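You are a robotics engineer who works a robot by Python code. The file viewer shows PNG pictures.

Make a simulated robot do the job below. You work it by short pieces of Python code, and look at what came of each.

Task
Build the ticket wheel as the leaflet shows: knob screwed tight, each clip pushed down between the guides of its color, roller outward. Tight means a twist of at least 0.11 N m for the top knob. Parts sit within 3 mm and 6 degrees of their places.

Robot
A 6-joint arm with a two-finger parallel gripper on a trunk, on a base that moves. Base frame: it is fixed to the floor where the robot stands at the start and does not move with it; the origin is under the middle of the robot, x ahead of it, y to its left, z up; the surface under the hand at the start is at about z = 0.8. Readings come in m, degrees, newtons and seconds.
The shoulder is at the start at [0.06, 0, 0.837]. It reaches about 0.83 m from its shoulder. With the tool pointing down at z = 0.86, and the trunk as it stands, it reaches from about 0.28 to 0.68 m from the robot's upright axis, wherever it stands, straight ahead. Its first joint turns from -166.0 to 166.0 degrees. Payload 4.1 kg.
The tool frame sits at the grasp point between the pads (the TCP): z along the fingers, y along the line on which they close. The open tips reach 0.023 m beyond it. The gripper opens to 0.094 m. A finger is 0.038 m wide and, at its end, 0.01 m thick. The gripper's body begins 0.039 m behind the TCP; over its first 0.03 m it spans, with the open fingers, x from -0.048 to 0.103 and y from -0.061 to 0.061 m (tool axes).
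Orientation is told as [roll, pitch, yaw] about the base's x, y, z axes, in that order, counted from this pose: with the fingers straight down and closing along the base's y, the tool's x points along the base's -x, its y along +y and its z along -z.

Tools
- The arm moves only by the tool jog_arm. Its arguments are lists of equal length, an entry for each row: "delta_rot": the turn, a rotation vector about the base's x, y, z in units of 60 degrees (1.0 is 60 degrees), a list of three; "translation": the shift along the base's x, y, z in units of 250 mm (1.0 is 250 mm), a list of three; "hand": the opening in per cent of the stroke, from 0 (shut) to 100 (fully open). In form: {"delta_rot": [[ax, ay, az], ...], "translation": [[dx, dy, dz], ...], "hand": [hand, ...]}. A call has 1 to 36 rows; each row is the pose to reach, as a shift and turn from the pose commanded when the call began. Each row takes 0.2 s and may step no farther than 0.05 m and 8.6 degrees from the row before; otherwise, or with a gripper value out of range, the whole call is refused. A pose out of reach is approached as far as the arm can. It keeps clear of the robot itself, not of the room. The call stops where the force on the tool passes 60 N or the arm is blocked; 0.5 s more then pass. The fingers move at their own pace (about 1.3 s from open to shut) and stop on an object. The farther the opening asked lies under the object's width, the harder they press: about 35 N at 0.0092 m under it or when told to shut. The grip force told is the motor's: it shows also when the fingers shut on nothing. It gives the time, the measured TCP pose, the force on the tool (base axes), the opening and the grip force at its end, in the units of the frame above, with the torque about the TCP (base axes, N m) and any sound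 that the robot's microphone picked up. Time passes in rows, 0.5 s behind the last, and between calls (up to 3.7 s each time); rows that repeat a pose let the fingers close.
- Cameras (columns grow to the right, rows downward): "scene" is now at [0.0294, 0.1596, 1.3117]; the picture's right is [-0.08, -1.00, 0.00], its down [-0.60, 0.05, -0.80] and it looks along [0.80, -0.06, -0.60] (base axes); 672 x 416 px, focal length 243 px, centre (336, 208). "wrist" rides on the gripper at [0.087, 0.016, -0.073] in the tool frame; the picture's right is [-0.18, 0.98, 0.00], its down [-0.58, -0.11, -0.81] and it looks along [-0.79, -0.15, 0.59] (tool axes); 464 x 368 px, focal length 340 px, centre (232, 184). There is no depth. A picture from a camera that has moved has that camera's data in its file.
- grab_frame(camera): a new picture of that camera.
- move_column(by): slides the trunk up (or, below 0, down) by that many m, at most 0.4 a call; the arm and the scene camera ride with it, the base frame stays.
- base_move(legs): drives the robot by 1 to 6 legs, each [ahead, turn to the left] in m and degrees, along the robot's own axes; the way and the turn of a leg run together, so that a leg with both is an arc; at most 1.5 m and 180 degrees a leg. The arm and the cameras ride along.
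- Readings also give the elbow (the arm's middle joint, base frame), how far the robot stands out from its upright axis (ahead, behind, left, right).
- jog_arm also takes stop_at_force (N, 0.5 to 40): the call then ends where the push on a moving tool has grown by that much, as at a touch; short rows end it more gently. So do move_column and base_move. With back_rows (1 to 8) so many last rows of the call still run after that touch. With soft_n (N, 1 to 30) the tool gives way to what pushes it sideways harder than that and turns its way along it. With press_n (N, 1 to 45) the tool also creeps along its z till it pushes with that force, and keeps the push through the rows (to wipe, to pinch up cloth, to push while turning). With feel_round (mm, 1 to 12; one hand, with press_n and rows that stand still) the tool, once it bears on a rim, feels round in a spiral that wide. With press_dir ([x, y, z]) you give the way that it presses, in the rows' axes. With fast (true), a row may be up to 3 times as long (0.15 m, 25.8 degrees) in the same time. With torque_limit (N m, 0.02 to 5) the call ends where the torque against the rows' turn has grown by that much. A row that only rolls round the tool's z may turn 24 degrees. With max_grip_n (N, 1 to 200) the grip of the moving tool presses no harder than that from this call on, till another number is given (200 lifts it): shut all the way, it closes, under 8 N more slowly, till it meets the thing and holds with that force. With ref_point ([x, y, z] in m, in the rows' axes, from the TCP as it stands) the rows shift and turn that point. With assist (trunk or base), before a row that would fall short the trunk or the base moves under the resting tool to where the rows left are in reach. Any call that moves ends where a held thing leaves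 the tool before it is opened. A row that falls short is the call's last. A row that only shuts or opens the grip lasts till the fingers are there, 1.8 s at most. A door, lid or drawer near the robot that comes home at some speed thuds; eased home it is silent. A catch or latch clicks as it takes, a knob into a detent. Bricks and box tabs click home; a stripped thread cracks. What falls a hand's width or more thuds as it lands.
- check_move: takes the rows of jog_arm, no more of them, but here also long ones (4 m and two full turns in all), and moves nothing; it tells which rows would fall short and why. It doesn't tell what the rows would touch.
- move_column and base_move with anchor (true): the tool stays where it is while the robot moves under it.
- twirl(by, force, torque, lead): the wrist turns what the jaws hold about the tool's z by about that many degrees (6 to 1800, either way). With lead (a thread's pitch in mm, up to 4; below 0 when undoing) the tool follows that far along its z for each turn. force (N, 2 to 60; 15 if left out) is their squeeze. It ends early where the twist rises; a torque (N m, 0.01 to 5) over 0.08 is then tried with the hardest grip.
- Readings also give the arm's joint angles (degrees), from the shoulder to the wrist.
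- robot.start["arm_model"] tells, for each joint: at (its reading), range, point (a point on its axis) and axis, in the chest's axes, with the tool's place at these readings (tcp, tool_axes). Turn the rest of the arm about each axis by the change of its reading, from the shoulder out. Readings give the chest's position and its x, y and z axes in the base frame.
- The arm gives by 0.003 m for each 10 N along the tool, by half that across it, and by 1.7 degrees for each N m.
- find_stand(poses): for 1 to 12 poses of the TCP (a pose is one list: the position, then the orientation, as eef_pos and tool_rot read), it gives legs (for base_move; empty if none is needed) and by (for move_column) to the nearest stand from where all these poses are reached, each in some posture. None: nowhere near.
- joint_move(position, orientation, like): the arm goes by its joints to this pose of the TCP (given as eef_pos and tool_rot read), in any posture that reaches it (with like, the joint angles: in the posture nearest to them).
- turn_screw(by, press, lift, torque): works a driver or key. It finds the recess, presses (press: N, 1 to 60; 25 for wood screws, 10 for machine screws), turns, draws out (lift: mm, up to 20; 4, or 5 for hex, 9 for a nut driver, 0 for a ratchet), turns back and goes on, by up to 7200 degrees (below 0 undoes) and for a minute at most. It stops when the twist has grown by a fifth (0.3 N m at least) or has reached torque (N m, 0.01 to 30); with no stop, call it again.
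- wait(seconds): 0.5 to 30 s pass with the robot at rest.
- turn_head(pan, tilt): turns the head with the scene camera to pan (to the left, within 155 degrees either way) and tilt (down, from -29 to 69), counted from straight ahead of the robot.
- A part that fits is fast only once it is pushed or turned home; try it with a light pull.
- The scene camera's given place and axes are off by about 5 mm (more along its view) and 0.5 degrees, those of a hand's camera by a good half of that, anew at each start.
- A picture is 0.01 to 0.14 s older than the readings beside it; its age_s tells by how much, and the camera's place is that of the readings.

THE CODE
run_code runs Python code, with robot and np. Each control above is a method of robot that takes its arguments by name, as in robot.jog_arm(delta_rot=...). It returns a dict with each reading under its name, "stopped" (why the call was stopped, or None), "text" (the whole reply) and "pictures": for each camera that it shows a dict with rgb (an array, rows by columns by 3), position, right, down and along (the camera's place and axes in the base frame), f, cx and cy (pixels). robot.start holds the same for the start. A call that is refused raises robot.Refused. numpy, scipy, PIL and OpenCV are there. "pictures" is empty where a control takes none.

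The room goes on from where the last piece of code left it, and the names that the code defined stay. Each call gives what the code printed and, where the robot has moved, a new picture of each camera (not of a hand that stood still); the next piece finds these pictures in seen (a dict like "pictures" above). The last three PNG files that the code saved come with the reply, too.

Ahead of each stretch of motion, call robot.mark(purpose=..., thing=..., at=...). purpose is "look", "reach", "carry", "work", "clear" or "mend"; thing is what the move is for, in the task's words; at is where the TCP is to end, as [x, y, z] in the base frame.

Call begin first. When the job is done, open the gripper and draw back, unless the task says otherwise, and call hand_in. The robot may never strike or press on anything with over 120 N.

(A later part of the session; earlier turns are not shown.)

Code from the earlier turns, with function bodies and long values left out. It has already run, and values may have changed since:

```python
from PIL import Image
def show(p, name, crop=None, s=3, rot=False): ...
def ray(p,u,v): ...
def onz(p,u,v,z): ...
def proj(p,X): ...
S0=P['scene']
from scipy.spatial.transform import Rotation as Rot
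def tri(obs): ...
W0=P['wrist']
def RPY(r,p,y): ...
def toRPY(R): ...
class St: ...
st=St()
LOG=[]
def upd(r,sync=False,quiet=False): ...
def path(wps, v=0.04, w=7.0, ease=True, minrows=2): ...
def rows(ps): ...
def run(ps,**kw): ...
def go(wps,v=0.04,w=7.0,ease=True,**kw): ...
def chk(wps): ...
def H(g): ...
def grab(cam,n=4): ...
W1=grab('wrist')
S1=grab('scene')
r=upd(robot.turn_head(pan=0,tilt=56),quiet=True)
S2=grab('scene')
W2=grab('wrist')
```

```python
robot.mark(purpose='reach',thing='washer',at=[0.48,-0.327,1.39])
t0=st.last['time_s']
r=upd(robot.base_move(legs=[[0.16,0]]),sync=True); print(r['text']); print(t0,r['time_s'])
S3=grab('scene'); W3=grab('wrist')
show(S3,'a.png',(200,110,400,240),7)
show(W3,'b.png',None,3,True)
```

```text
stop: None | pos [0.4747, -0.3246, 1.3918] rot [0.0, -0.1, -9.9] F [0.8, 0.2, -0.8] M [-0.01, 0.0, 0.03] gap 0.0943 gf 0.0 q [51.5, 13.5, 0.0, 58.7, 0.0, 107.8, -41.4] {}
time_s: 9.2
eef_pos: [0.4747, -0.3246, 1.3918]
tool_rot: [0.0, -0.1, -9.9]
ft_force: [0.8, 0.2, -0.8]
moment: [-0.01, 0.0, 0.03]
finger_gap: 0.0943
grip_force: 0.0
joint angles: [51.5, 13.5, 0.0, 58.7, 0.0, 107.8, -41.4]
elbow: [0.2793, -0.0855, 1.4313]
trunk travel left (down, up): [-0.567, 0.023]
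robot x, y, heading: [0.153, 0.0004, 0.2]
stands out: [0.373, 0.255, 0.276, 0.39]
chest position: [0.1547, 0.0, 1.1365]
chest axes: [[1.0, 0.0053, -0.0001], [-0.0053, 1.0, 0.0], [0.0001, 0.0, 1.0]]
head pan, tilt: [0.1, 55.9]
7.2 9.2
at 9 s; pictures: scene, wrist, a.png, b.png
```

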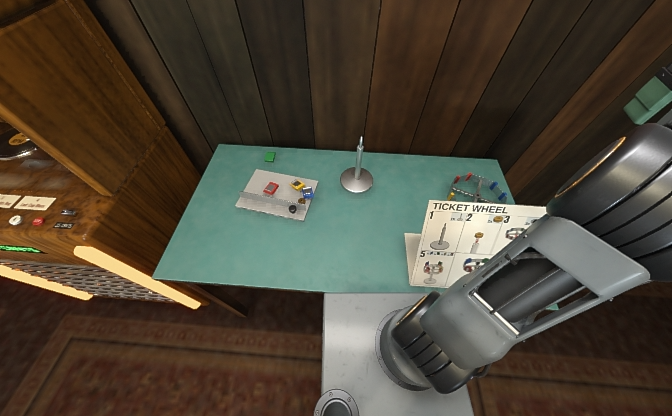

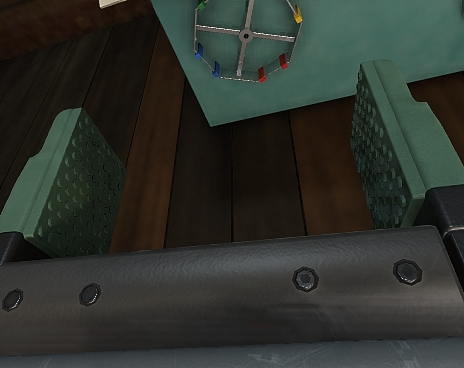

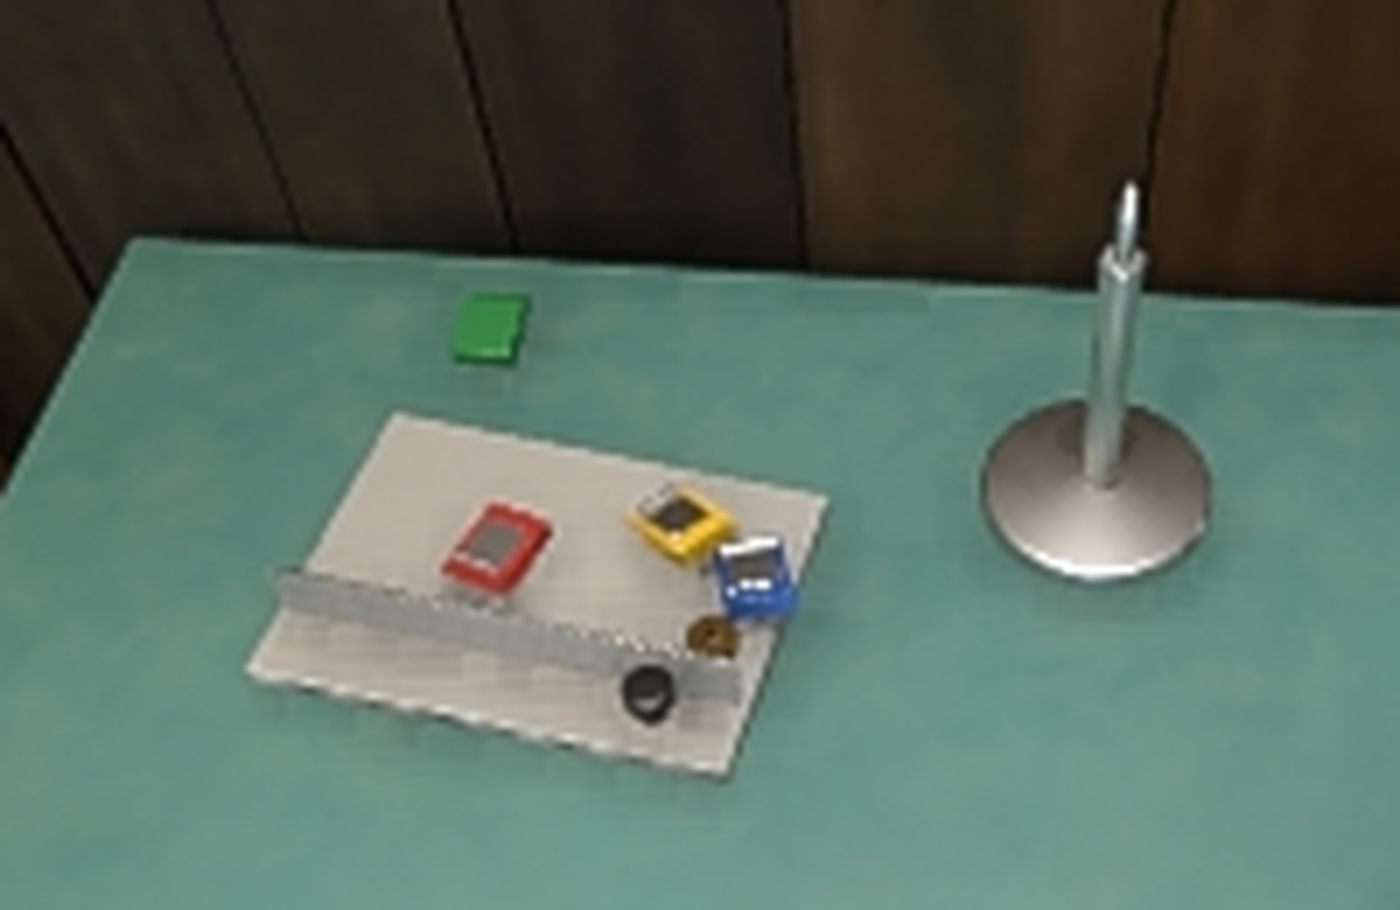

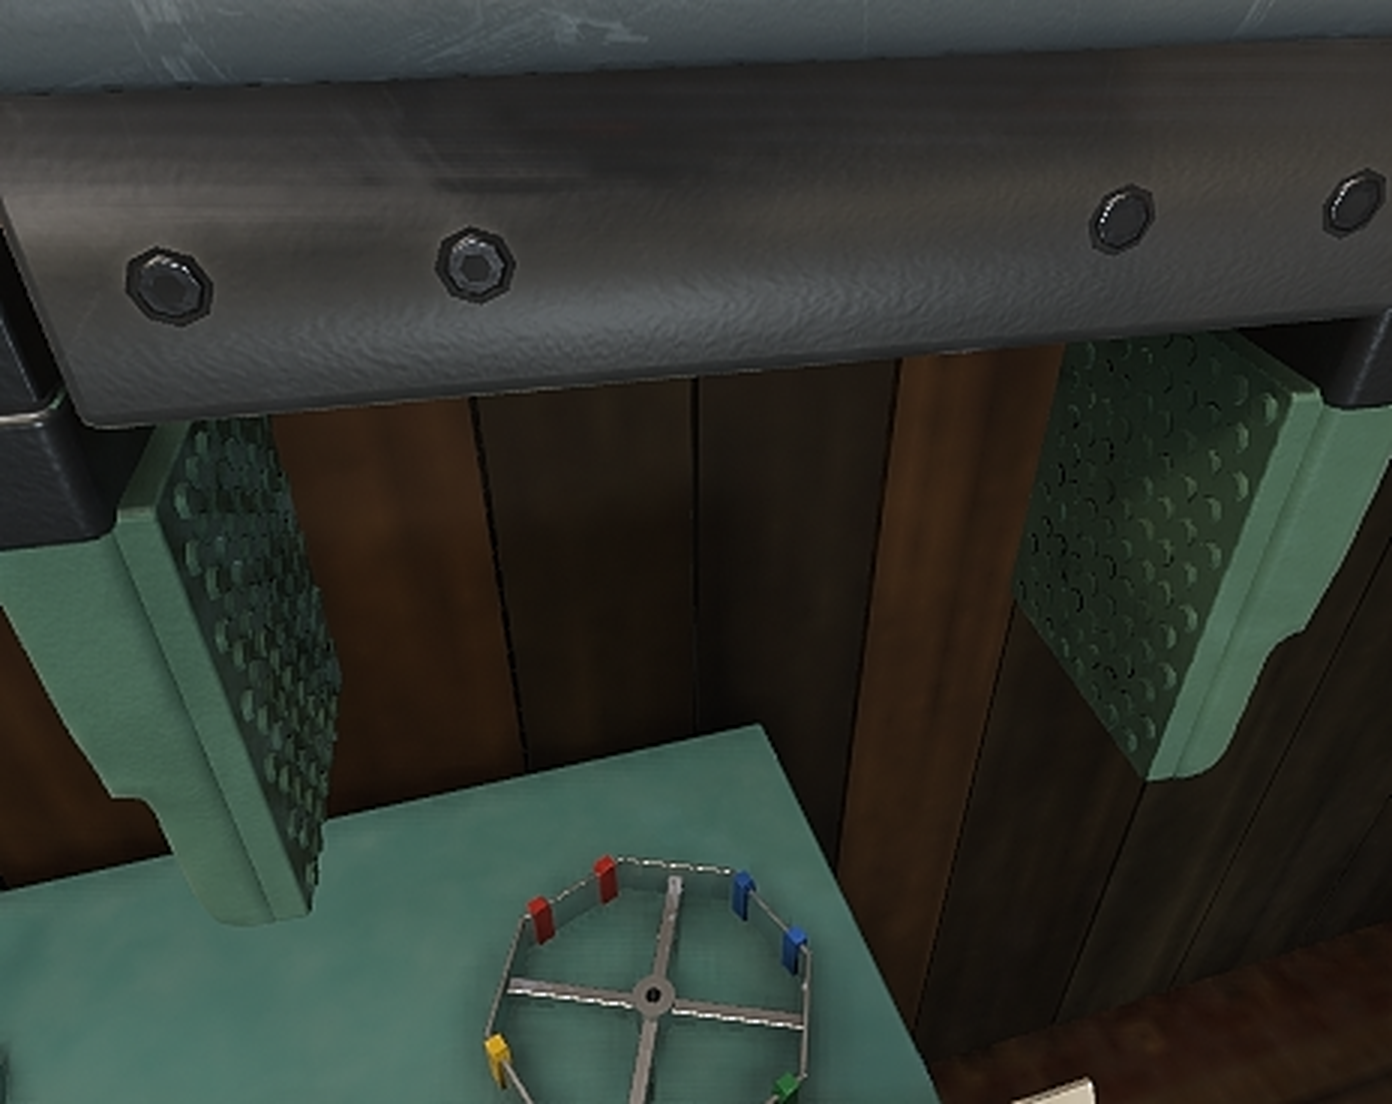

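```python
from scipy.optimize import least_squares
AM=robot.start['arm_model']; AP=np.array(AM['point']); AA=np.array(AM['axis']); AT=np.array(AM['at']); RG=np.array(AM['range'])
JI=[0,1,3,4,5,6]
def chest(): return np.array(st.last['chest position']), np.array(st.last['chest axes']).T
def fk(q,ch=None):
    c,Rc=ch or chest(); R=Rc.copy(); t=c.copy(); pts=[]
    for j in JI:
        pts.append(R@AP[j]+t)
        Rj=Rot.from_rotvec(AA[j]/np.linalg.norm(AA[j])*np.radians(q[j]-AT[j])).as_matrix()
        t=t+R@(AP[j]-Rj@AP[j]); R=R@Rj
    return R@np.array(AM['tcp'])+t, R@np.array(AM['tool_axes']).T, pts
def ik(p,R,q0=None,ch=None):
    q0=np.array(st.last['joint angles'] if q0 is None else q0,float)
    def full(x): q=np.zeros(7); q[JI]=x; return q
    def f(x):
        a,b,_=fk(full(x),ch); return np.r_[(a-p)*1000, np.degrees(Rot.from_matrix(b@R.T).as_rotvec())*3]
    s=least_squares(f,np.clip(q0[JI],RG[JI,0]+.1,RG[JI,1]-.1),bounds=(RG[JI,0],RG[JI,1]))
    return full(s.x), np.linalg.norm(s.fun)
print(fk(st.last['joint angles'])[0], st.last['eef_pos'])
cx=0.155
for z in (0.86,0.80,0.74):
  for dx in (0.20,0.16,0.12,0.09,0.06):
    p=np.array([cx+dx,0,z]); R=RPY(0,80,0)@Rot.from_euler('z',165,degrees=True).as_matrix()
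    q,e=ik(p,R,[0,80,0,30,0,80,160])
    print(z,dx,q.round(0),round(e,1))
    Ra=RPY(0,0,0)@Rot.from_euler('z',80,degrees=True).as_matrix()
    try: chk([([0.62,0,1.0],Ra,None),([0.5,0,z-0.03],R,None),(p,R,None)])
    except Exception as ex: print(ex)
```

```text
[ 0.4765 -0.3253  1.3921] [0.4747, -0.3246, 1.3918]
0.86 0.2 [  0.  66.   0. 117.  -0.  76. 165.] 0.0
would fall short: row 3 (row 3: the arm would meet the robot's body; short by 0.009 m and 0.0 degrees; the last pose is in reach with the trunk moved by -0.15 m; with assist the robot looks for a place from which the rows are in reach)
0.86 0.16 [  0.  66.   0. 124.  -0.  69. 165.] 0.0
would fall short: row 3 (row 3: the arm would meet the robot's body; short by 0.033 m and 0.0 degrees; the last pose is in reach with the trunk moved by -0.2 m; with assist the robot looks for a place from which the rows are in reach)
0.86 0.12 [  0.  67.   0. 130.  -0.  62. 165.] 0.0
would fall short: row 3 (row 3: the arm would meet the robot's body; short by 0.067 m and 0.0 degrees; no clear posture reaches the last pose from here; it does with the base -0.1 m ahead and 0.0 to the left; with assist the robot looks for a place from which the rows are in reach)
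0.86 0.09 [  0.  69.   0. 134.  -0.  57. 165.] 0.0
would fall short: row 3 (row 3: the arm would meet the robot's body; short by 0.09 m and 0.0 degrees; no clear posture reaches the last pose from here; it does with the base -0.2 m ahead and 0.0 to the left; with assist the robot looks for a place from which the rows are in reach)
0.86 0.06 [  0.  71.   0. 138.  -0.  51. 165.] 0.0
would fall short: row 3 (row 3: the arm would meet the robot's body; short by 0.112 m and 0.0 degrees; no clear posture reaches the last pose from here; it does with the base -0.1 m ahead and 0.0 to the left and the trunk moved by -0.3; with assist the robot looks for a place from which the rows are in reach)
0.8 0.2 [  0.  77.   0. 108.  -0.  74. 165.] 0.0
every row is in reach
0.8 0.16 [  0.  78.   0. 115.  -0.  67. 165.] 0.0
every row is in reach
0.8 0.12 [  0.  79.   0. 121.  -0.  60. 165.] 0.0
every row is in reach
0.8 0.09 [  0.  81.   0. 124.  -0.  55. 165.] 0.0
every row is in reach
0.8 0.06 [  0.  83.   0. 128.  -0.  50. 165.] 0.0
every row is in reach
0.74 0.2 [  0.  88.   0.  98.  -0.  74. 165.] 0.0
every row is in reach
0.74 0.16 [  0.  89.   0. 104.  -0.  67. 165.] 0.0
every row is in reach
0.74 0.12 [  0.  90.   0. 109.  -0.  61. 165.] 0.0
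every row is in reach
0.74 0.09 [  0.  91.   0. 113.  -0.  56. 165.] 0.0
every row is in reach
0.74 0.06 [  0.  93.   0. 116.  -0.  50. 165.] 0.0
every row is in reach
at 9 s; pictures: scene, wrist
```

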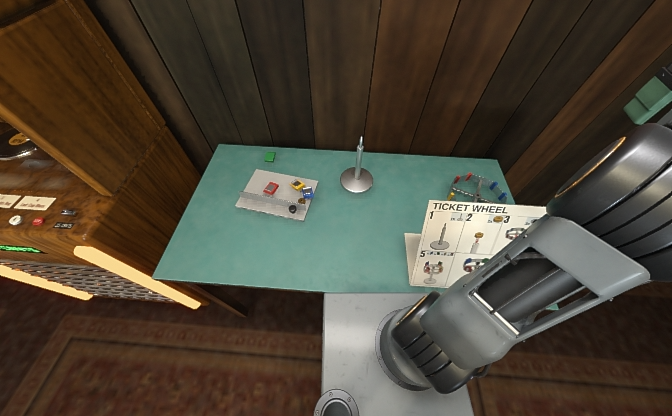

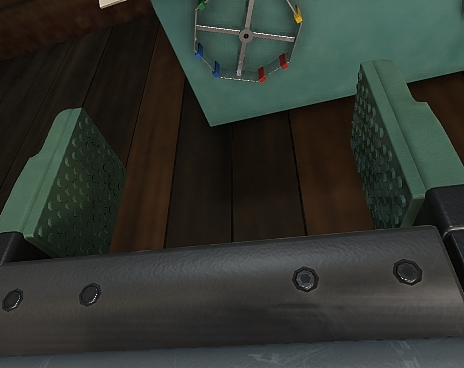

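```python
for z,y in ((0.76,0),(0.76,0.12),(0.6,0)):
  for dx in (0.06,0.03,0.0,-0.04):
    p=np.array([cx+dx,y,z]); R=RPY(0,80 if z>0.7 else 40,0)@Rot.from_euler('z',165,degrees=True).as_matrix()
    print(z,y,dx,end=' ')
    try: chk([([0.62,0,1.0],Ra,None),([0.5,0,z],R,None),(p,R,None)])
    except Exception as ex: print(ex)
print(tri([(W2,464-487/2.5,368-683/2.5),(W3,464-654/3,368-996/3)]))
print(tri([(W2,464-579/2.5,368-517/2.5),(W3,464-760/3,368-725/3)]))
```

```text
0.76 0 0.06 every row is in reach
0.76 0 0.03 every row is in reach
0.76 0 0.0 every row is in reach
0.76 0 -0.04 every row is in reach
0.76 0.12 0.06 every row is in reach
0.76 0.12 0.03 every row is in reach
0.76 0.12 0.0 would fall short: row 3 (row 3: the arm would meet the robot's body; short by 0.004 m and 0.0 degrees; no clear posture reaches the last pose from here; it does with the base -0.1 m ahead and 0.0 to the left; it does with the tool turned by [3.0, 4.0, -14.0] degrees about the base axes; with assist the robot looks for a place from which the rows are in reach)
0.76 0.12 -0.04 would fall short: row 3 (row 3: the arm would meet the robot's body; short by 0.044 m and 0.0 degrees; no clear posture reaches the last pose from here; it does with the base -0.1 m ahead and 0.0 to the left; it does with the tool turned by [5.0, 8.0, -29.0] degrees about the base axes; with assist the robot looks for a place from which the rows are in reach)
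0.6 0 0.06 every row is in reach
0.6 0 0.03 every row is in reach
0.6 0 0.0 every row is in reach
0.6 0 -0.04 every row is in reach
(array([ 0.746 , -0.3961,  0.8341]), [array([ 0.2, -0.1]), array([-0.2,  0.1])])
(array([ 0.9812, -0.5755,  0.7954]), [array([ 0.3, -0.2]), array([-0.3,  0.2])])
at 9 s; pictures: scene, wrist
```

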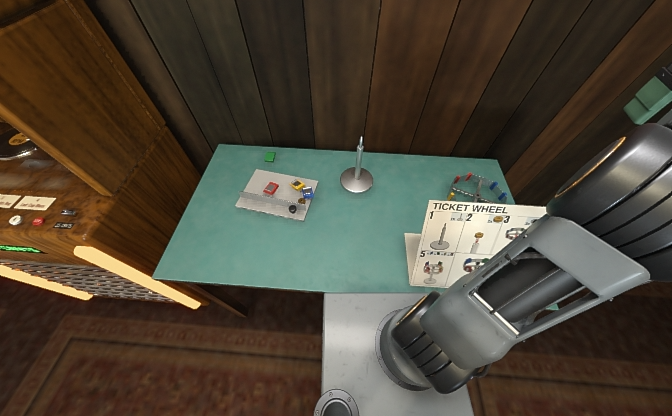

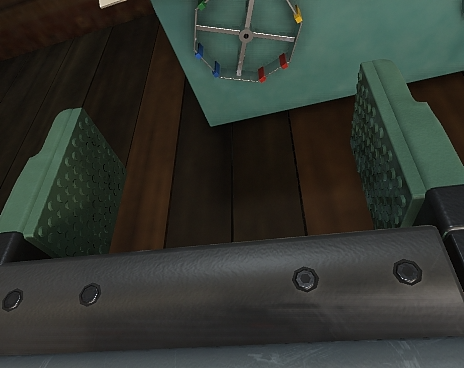

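```python
tgt=[0.50,0.0,1.22]
robot.mark(purpose='reach',thing='washer',at=tgt)
r=go([([0.53,-0.16,1.32],RPY(0,0,-14),None),(tgt,RPY(0,0,-18),None)],v=0.045)
S4=grab('scene'); W4=grab('wrist')
def camtool(W,p,R):
    Rc=np.array([W['right'],W['down'],W['along']]).T
    return R.T@(W['position']-p), np.degrees(Rot.from_matrix(R.T@Rc).as_rotvec())
for W,rr in ((W0,robot.start),(W1,LOG[0]),(W2,LOG[2]),(W3,LOG[3]),(W4,LOG[4])):
    print(camtool(W,np.array(rr['eef_pos']),RPY(*rr['tool_rot'])))
print('cmd',camtool(W4,st.p,st.R))
```

```text
stop: None | pos [0.5022, 0.0011, 1.2183] rot [-0.1, 0.1, -18.1] F [0.3, -0.1, -0.3] M [0.0, -0.03, -0.04] gap 0.0943 gf 0.1 q [0.3, -14.9, 0.0, 119.7, -0.1, 75.4, 18.2] {"joints allow a turn about the tool's z of": [150.0, -190.0]}
(array([ 0.0877,  0.0151, -0.0751]), array([-38.8149, -46.7534,  92.2283]))
(array([ 0.0879,  0.0146, -0.0743]), array([-38.8967, -46.8014,  92.3145]))
(array([ 0.088 ,  0.0164, -0.073 ]), array([-38.7377, -46.8527,  92.2838]))
(array([ 0.0879,  0.0167, -0.0746]), array([-38.8051, -46.6889,  92.258 ]))
(array([ 0.0886,  0.0156, -0.0749]), array([-38.7422, -46.8492,  92.4197]))
cmd (array([ 0.0867,  0.0176, -0.0733]), array([-38.5545, -46.8975,  92.481 ]))
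at 12 s; pictures: scene, wrist
```

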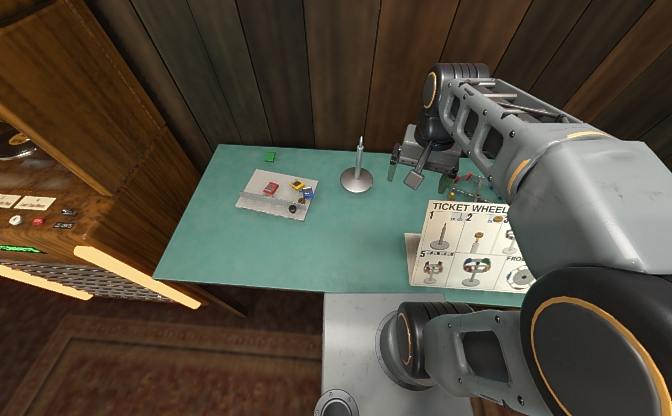

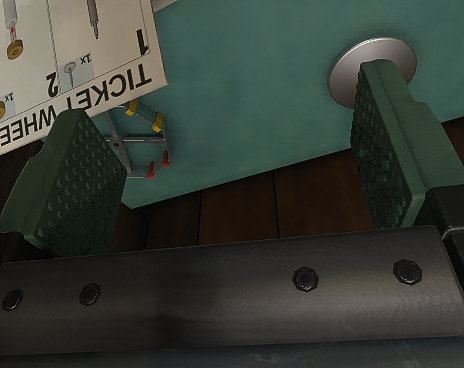

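```python
print(onz(S4,445,293,0.976))
robot.mark(purpose='reach',thing='washer',at=[0.637,0.161,1.22])
t0=st.last['time_s']
r=upd(robot.base_move(legs=[[0.16,22]]),sync=True); print(r['text']); print(t0,r['time_s'])
S5=grab('scene'); W5=grab('wrist')
show(S5,'a.png',(230,100,530,300),5)
show(W5,'b.png',None,3,True)
```

```text
[ 0.3281 -0.0981  0.976 ]
stop: None | pos [0.6332, 0.1598, 1.2203] rot [-0.2, 0.0, 4.0] F [-0.1, 0.0, -0.2] M [0.06, 0.05, 0.0] gap 0.0943 gf 0.1 q [0.2, -15.0, 0.0, 119.7, -0.1, 75.4, 17.7] {}
time_s: 13.4
eef_pos: [0.6332, 0.1598, 1.2203]
tool_rot: [-0.2, 0.0, 4.0]
ft_force: [-0.1, 0.0, -0.2]
moment: [0.06, 0.05, 0.0]
finger_gap: 0.0943
grip_force: 0.1
joint angles: [0.2, -15.0, 0.0, 119.7, -0.1, 75.4, 17.7]
elbow: [0.3198, 0.0357, 1.4475]
trunk travel left (down, up): [-0.567, 0.023]
robot x, y, heading: [0.3119, 0.03, 21.9]
stands out: [0.399, 0.255, 0.276, 0.268]
chest position: [0.31, 0.0301, 1.1377]
chest axes: [[0.9284, 0.3715, 0.0004], [-0.3715, 0.9284, 0.0], [-0.0004, -0.0001, 1.0]]
head pan, tilt: [0.1, 55.9]
11.9 13.4
at 13 s; pictures: scene, wrist, a.png, b.png
```

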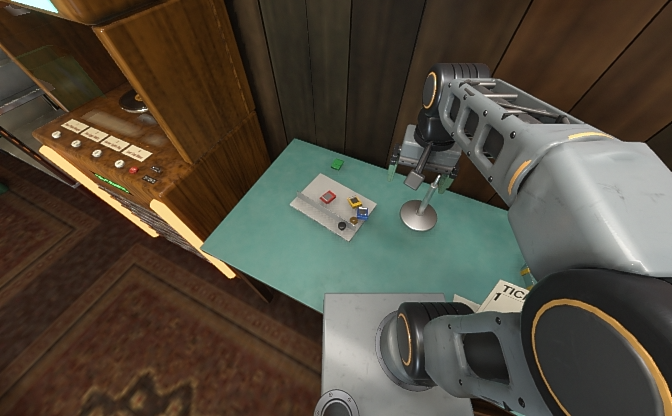

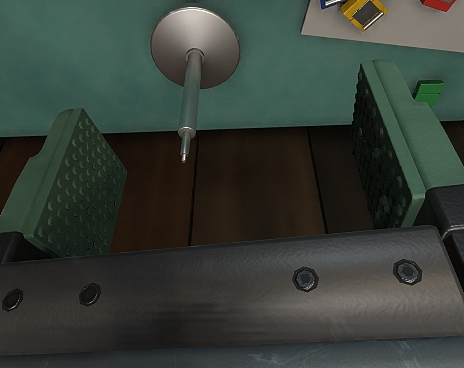

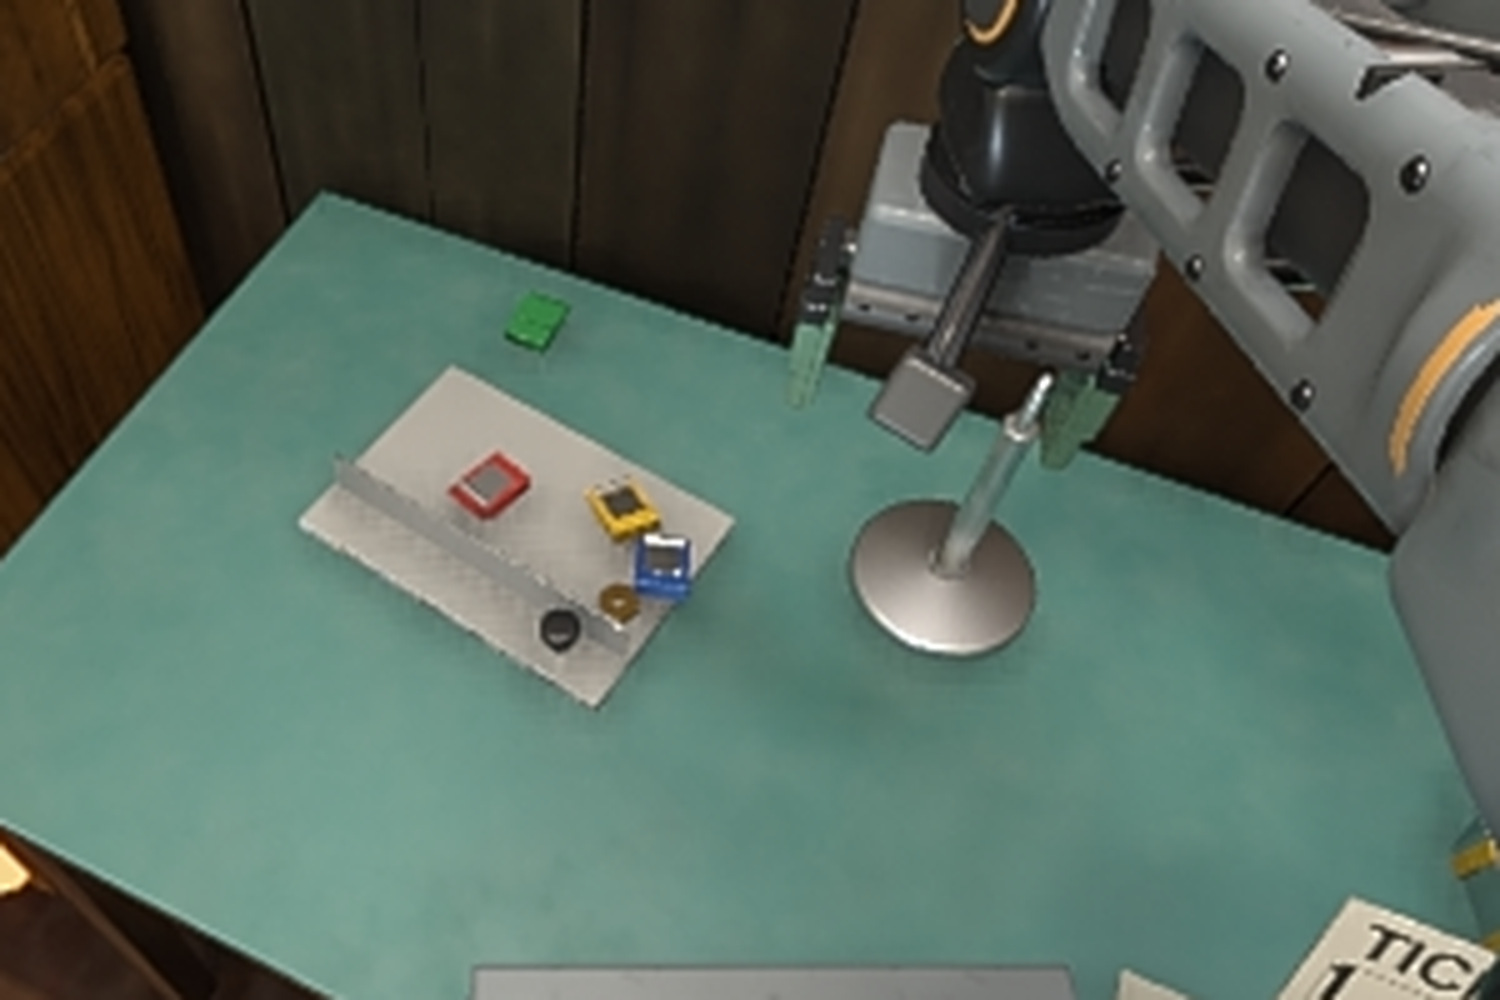

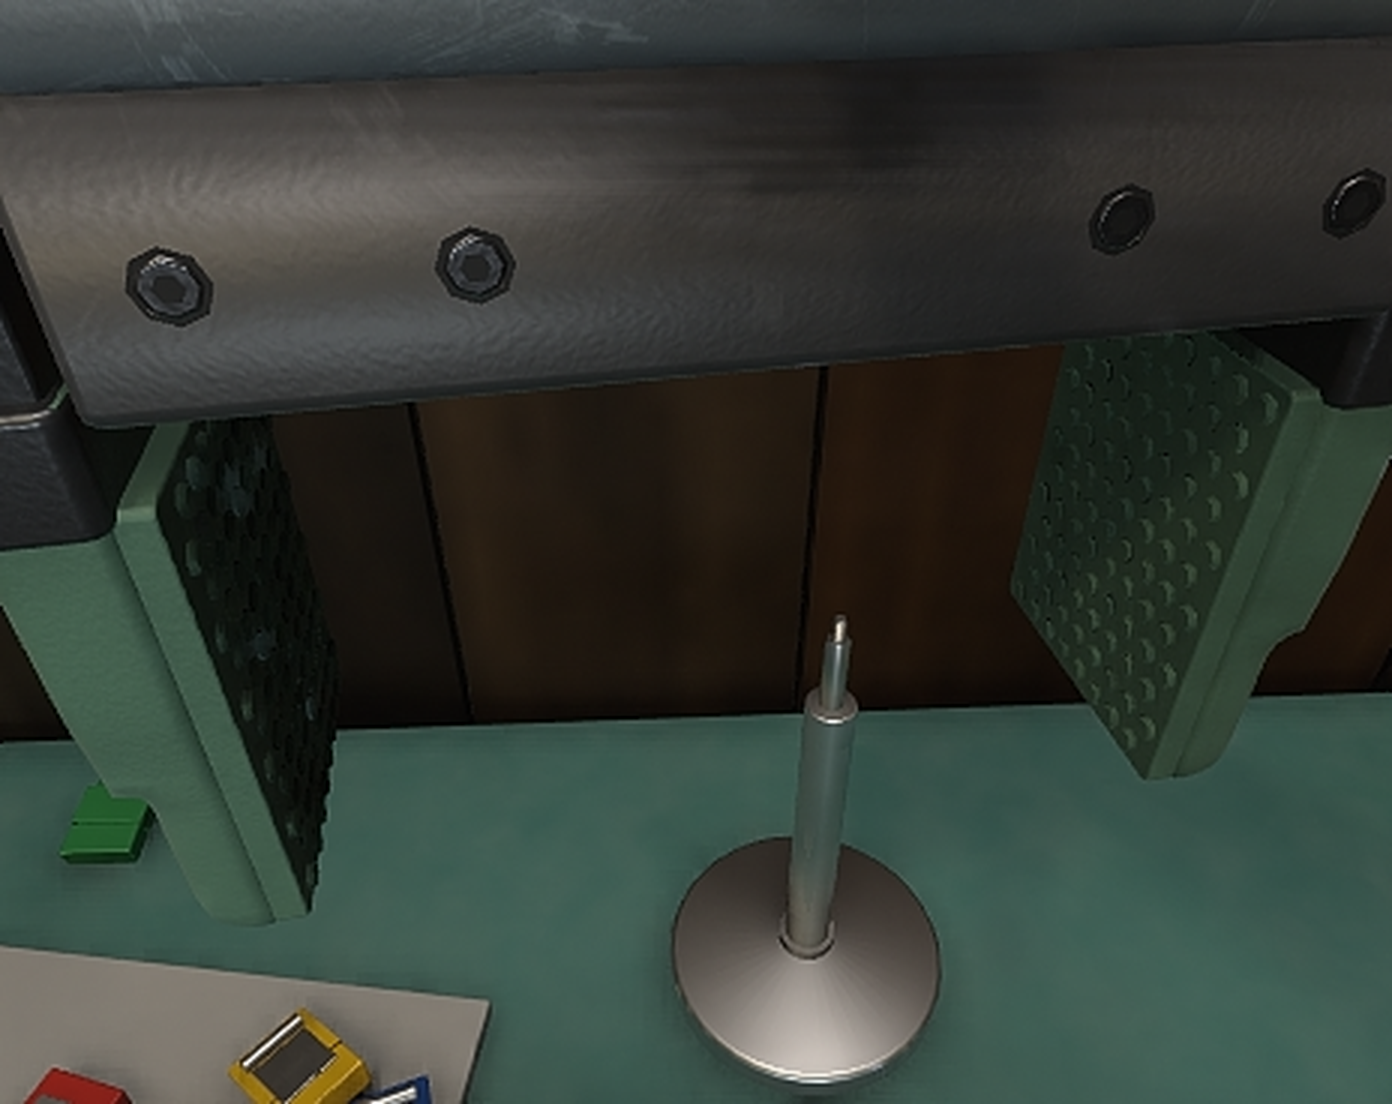

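```python
tgt=[0.655,0.315,0.97]
robot.mark(purpose='reach',thing='washer',at=tgt)
r=go([(tgt,RPY(0,0,0),None)],v=0.045)
S6=grab('scene'); W6=grab('wrist')
print('cmd',camtool(W6,st.p,st.R), camtool(W6,np.array(r['eef_pos']),RPY(*r['tool_rot'])))
show(W6,'a.png',(100,0,380,240),5,True)
show(W5,'b.png',(160,110,215,175),14,True)
```

```text
stop: None | pos [0.6539, 0.3149, 0.972] rot [0.1, 0.1, 0.1] F [-0.1, 0.0, 0.3] M [0.0, -0.01, -0.02] gap 0.0943 gf 0.1 q [-20.4, 25.7, 0.0, 119.1, 0.2, 35.4, 42.1] {"joints allow a turn about the tool's z of": [130.0, -210.0]}
cmd (array([ 0.0888,  0.0195, -0.0763]), array([-38.772 , -46.5837,  92.4006])) (array([ 0.0878,  0.0199, -0.0741]), array([-38.7557, -46.7777,  92.4179]))
at 15 s; pictures: scene, wrist, a.png, b.png
```

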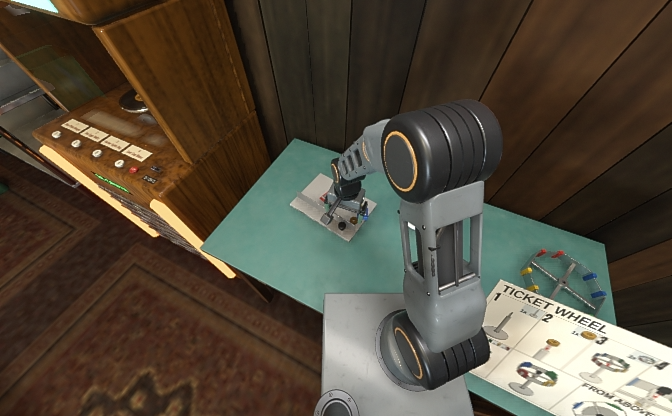

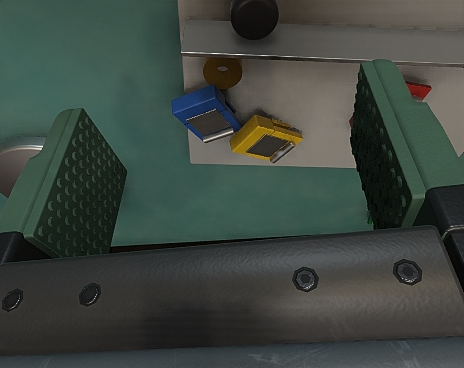

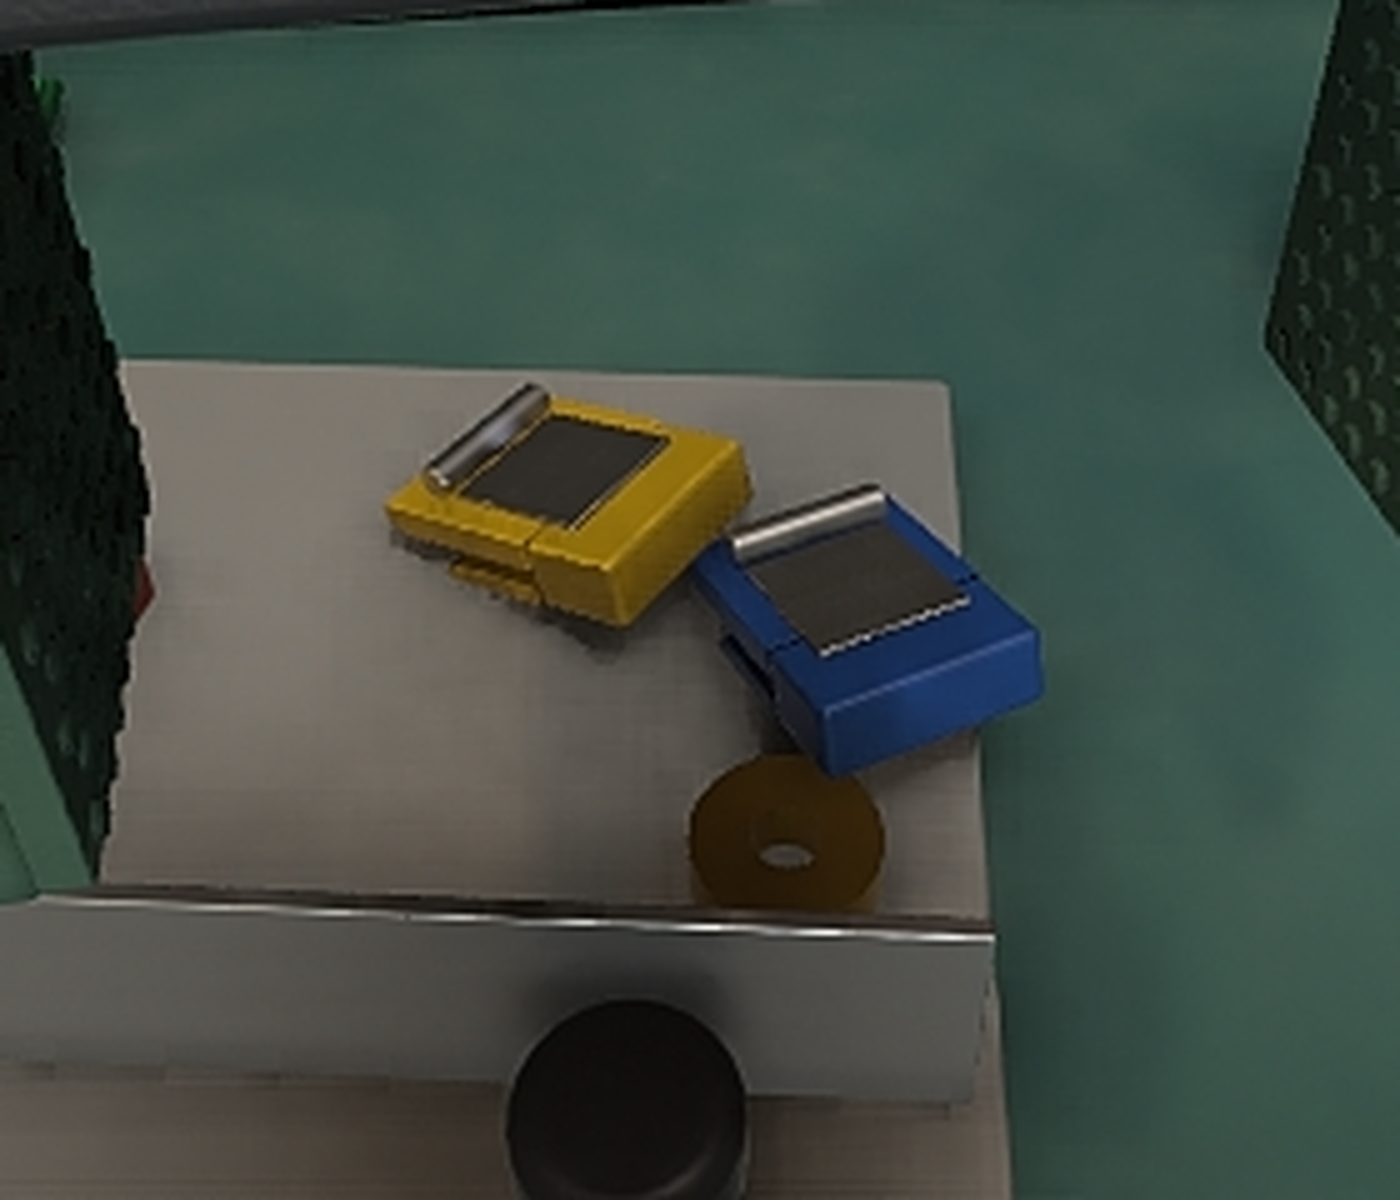

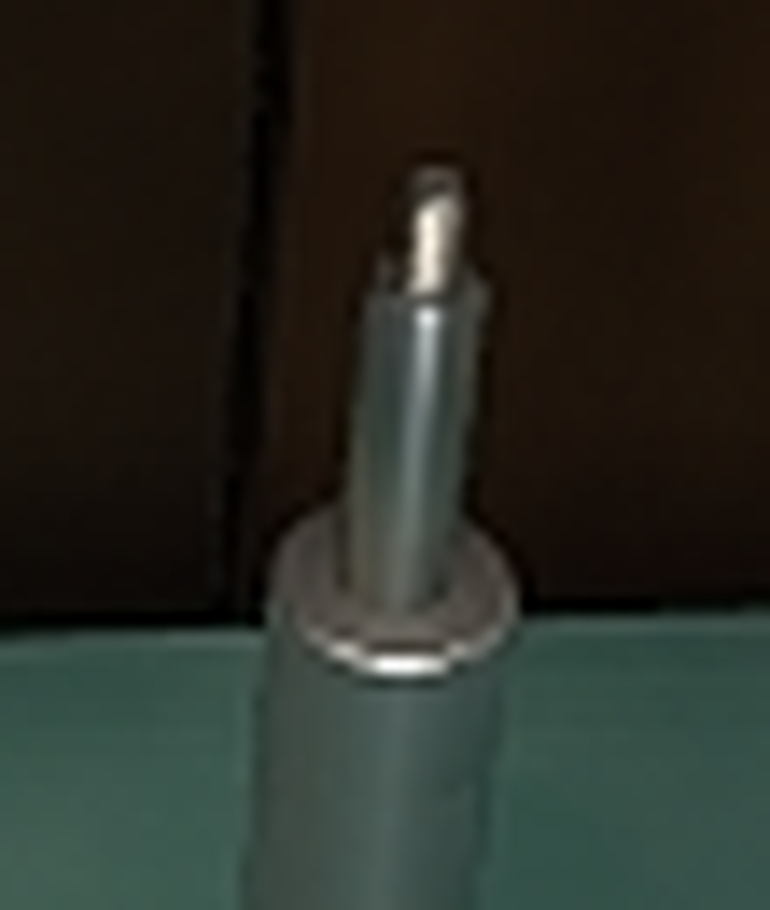

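```python
from PIL import ImageDraw
def zoom(p,name,crop,s=8,rot=True,gam=0.65,lines=(),pts=(),step=10,gain=1.0):
    x0,y0,x1,y1=[int(v) for v in crop]; Hh,Ww=p['rgb'].shape[:2]
    x0=max(x0,0);y0=max(y0,0);x1=min(x1,Ww);y1=min(y1,Hh)
    a=(np.clip(p['rgb'][y0:y1,x0:x1]/255.*gain,0,1)**gam*255).astype(np.uint8)
    if rot: a=a[::-1,::-1]
    im=Image.fromarray(np.ascontiguousarray(a)).resize((int((x1-x0)*s),int((y1-y0)*s)),Image.BICUBIC); d=ImageDraw.Draw(im)
    T=(lambda u,v:((x1-u)*s,(y1-v)*s)) if rot else (lambda u,v:((u-x0)*s,(v-y0)*s))
    for u in range(-(-x0//step)*step,x1,step):
        X=T(u,0)[0]; d.line([X,0,X,8],fill='yellow'); d.text((X+2,8),str(u),fill='yellow')
    for v in range(-(-y0//step)*step,y1,step):
        Y=T(0,v)[1]; d.line([0,Y,8,Y],fill='yellow'); d.text((10,Y-5),str(v),fill='yellow')
    for L in lines:
        col='cyan'
        if isinstance(L,tuple): L,col=L
        uv=proj(p,np.array(L)); d.line([T(*q) for q in uv],fill=col)
    for X in pts:
        x,y=T(*proj(p,X)); d.line([x-6,y,x+6,y],fill='magenta'); d.line([x,y-6,x,y+6],fill='magenta')
    im.save(name)
    return (lambda X,Y:(p,x1-X/s,y1-Y/s)) if rot else (lambda X,Y:(p,x0+X/s,y0+Y/s))
za=zoom(W6,'a.png',(165,45,255,150),12,gain=1.5)
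zb=zoom(W6,'b.png',(222,100,312,170),15,gain=1.3)
zc=zoom(W5,'c.png',(295,0,464,115),8,gain=1.3)
```

```text
at 15 s; pictures: a.png, b.png, c.png
```

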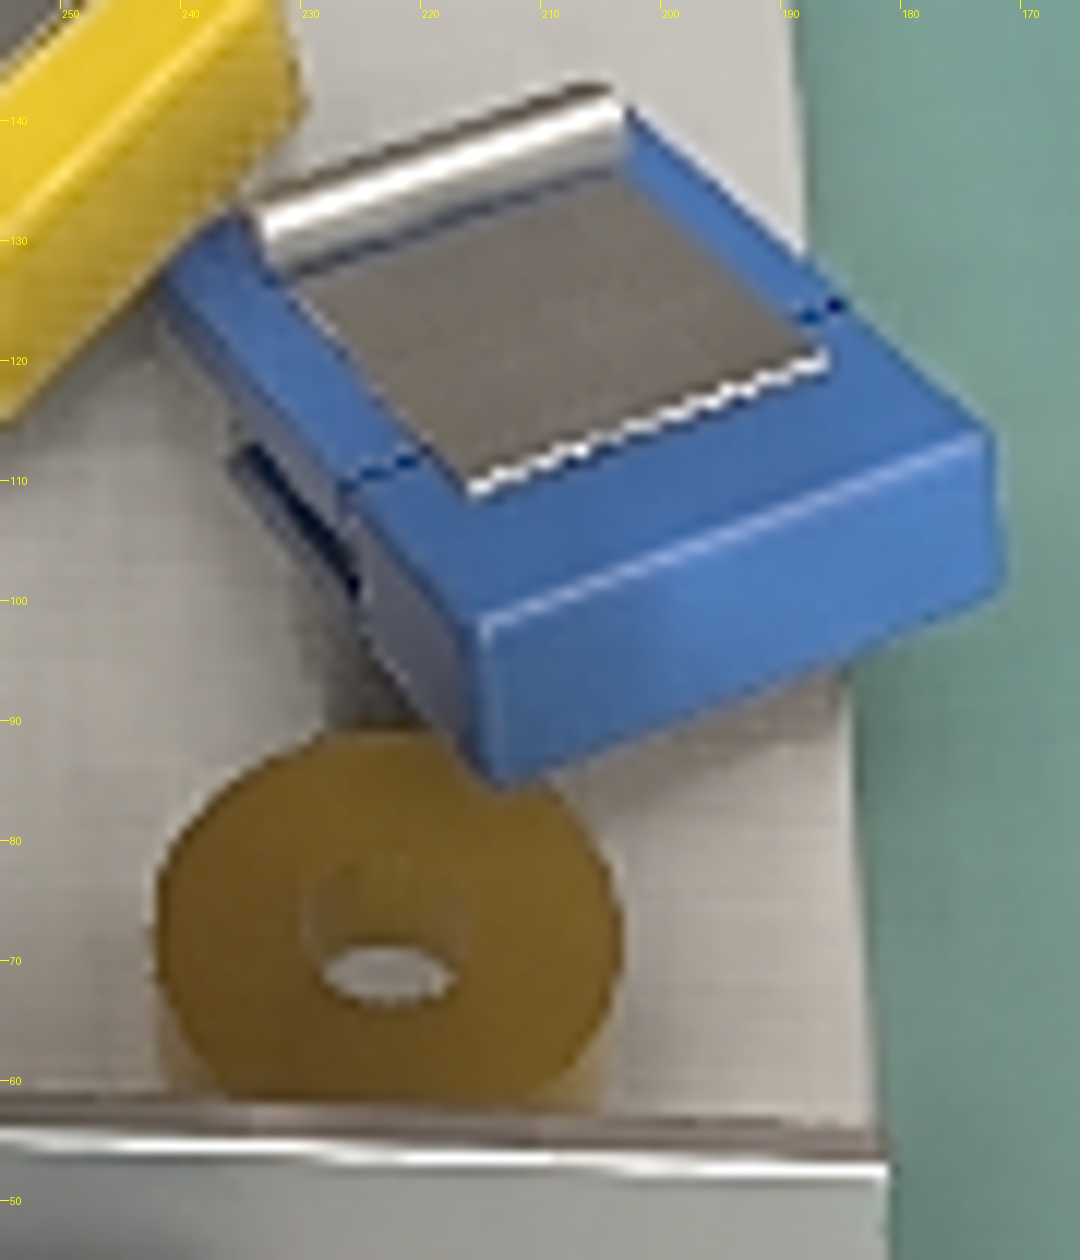

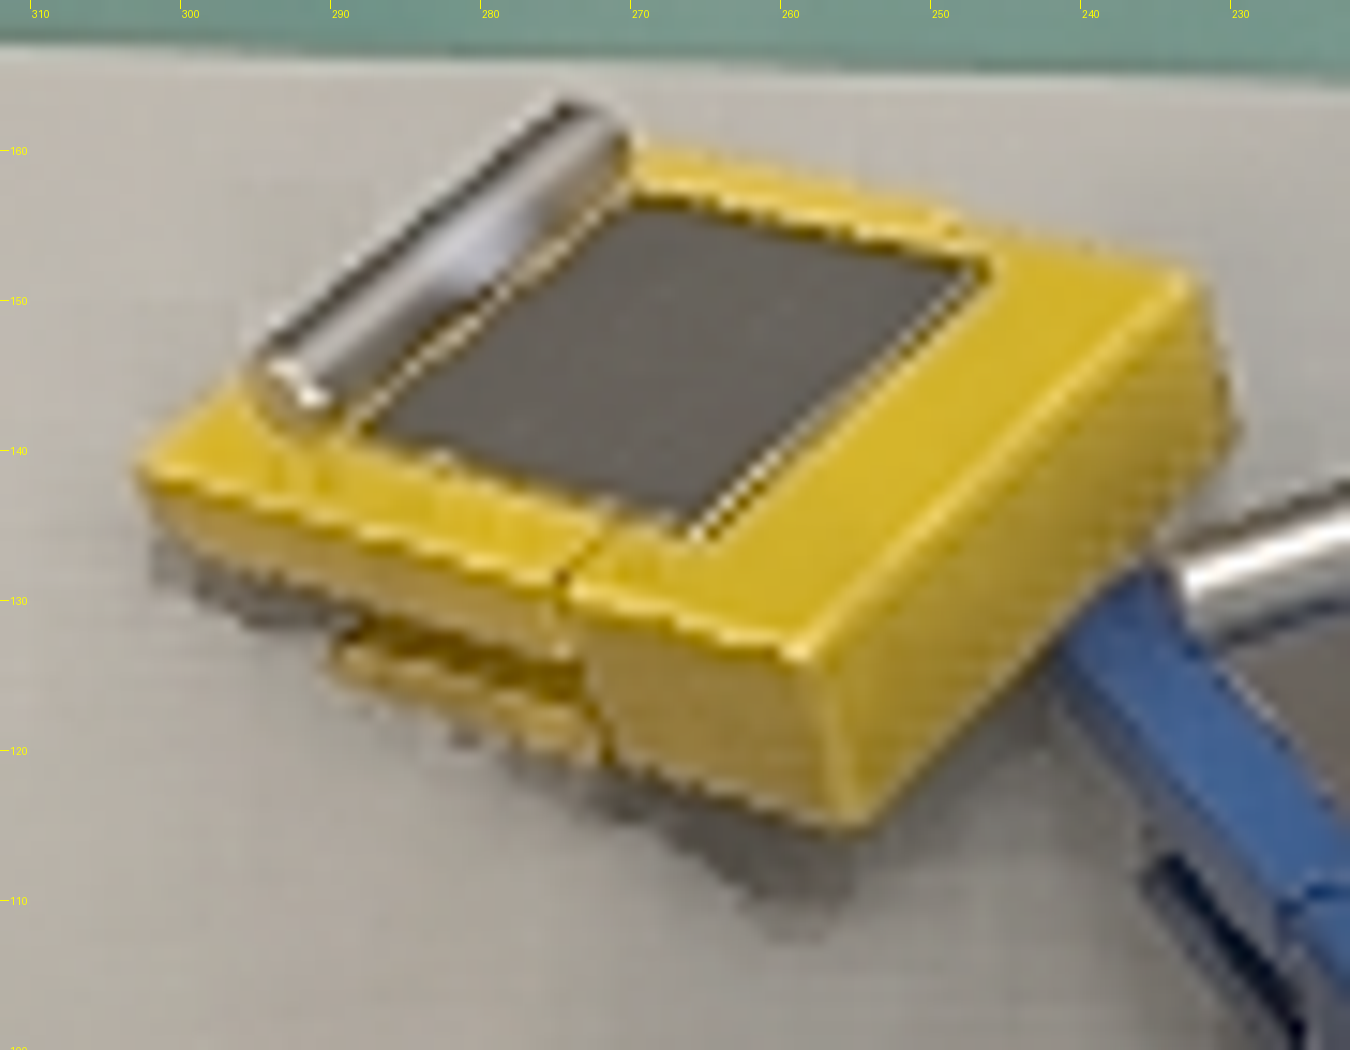

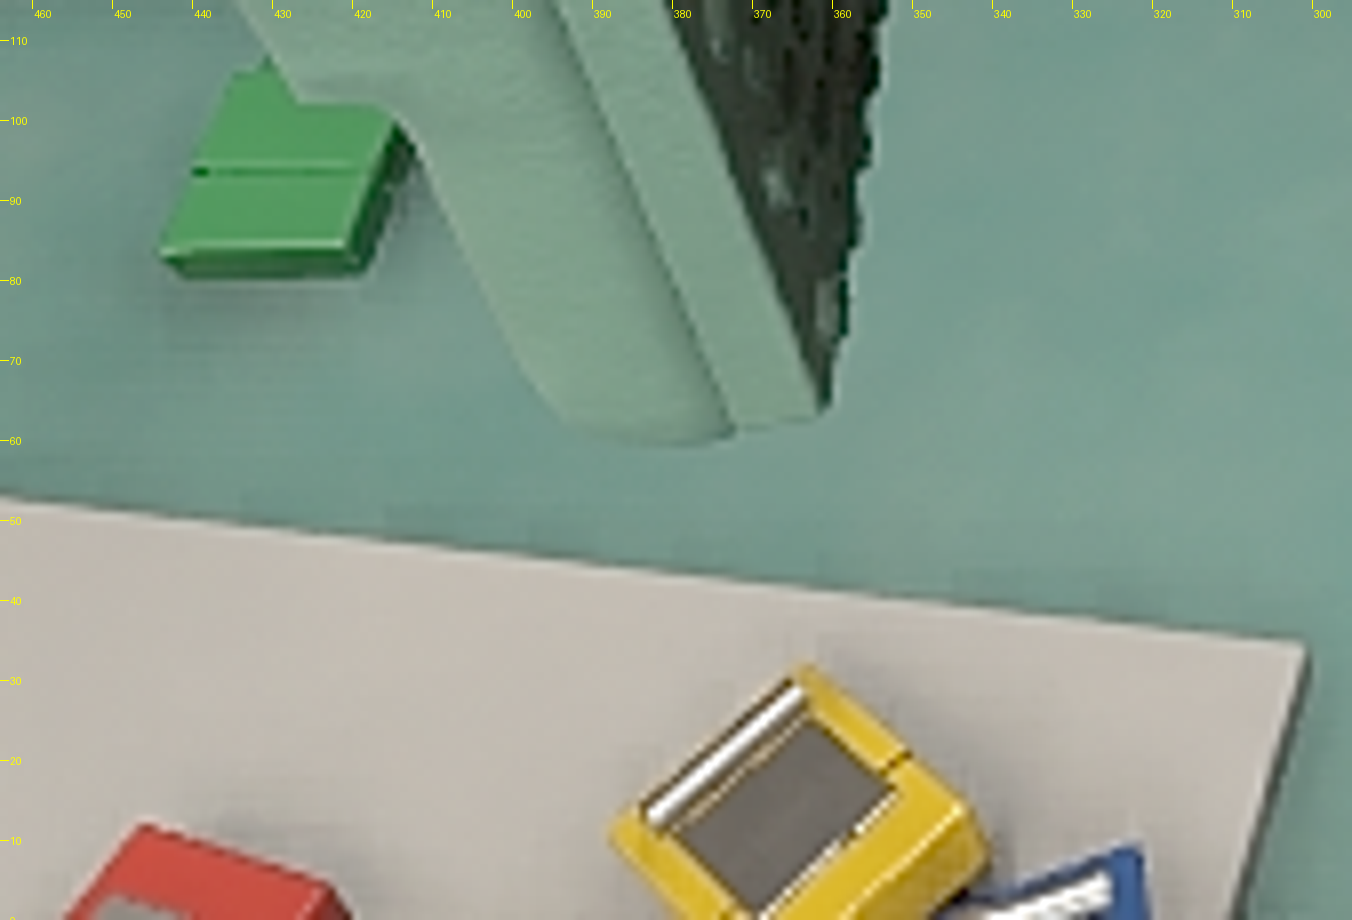

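```python
ZA,ZB,ZC=za,zb,zc
f1=zoom(W1,'a.png',(0,95,140,270),7,gain=1.6)
f2=zoom(W0,'b.png',(340,50,464,245),6,gain=1.6)
f3=zoom(W0,'c.png',(0,95,140,270),7,gain=1.6)
```

```text
at 15 s; pictures: a.png, b.png, c.png
```

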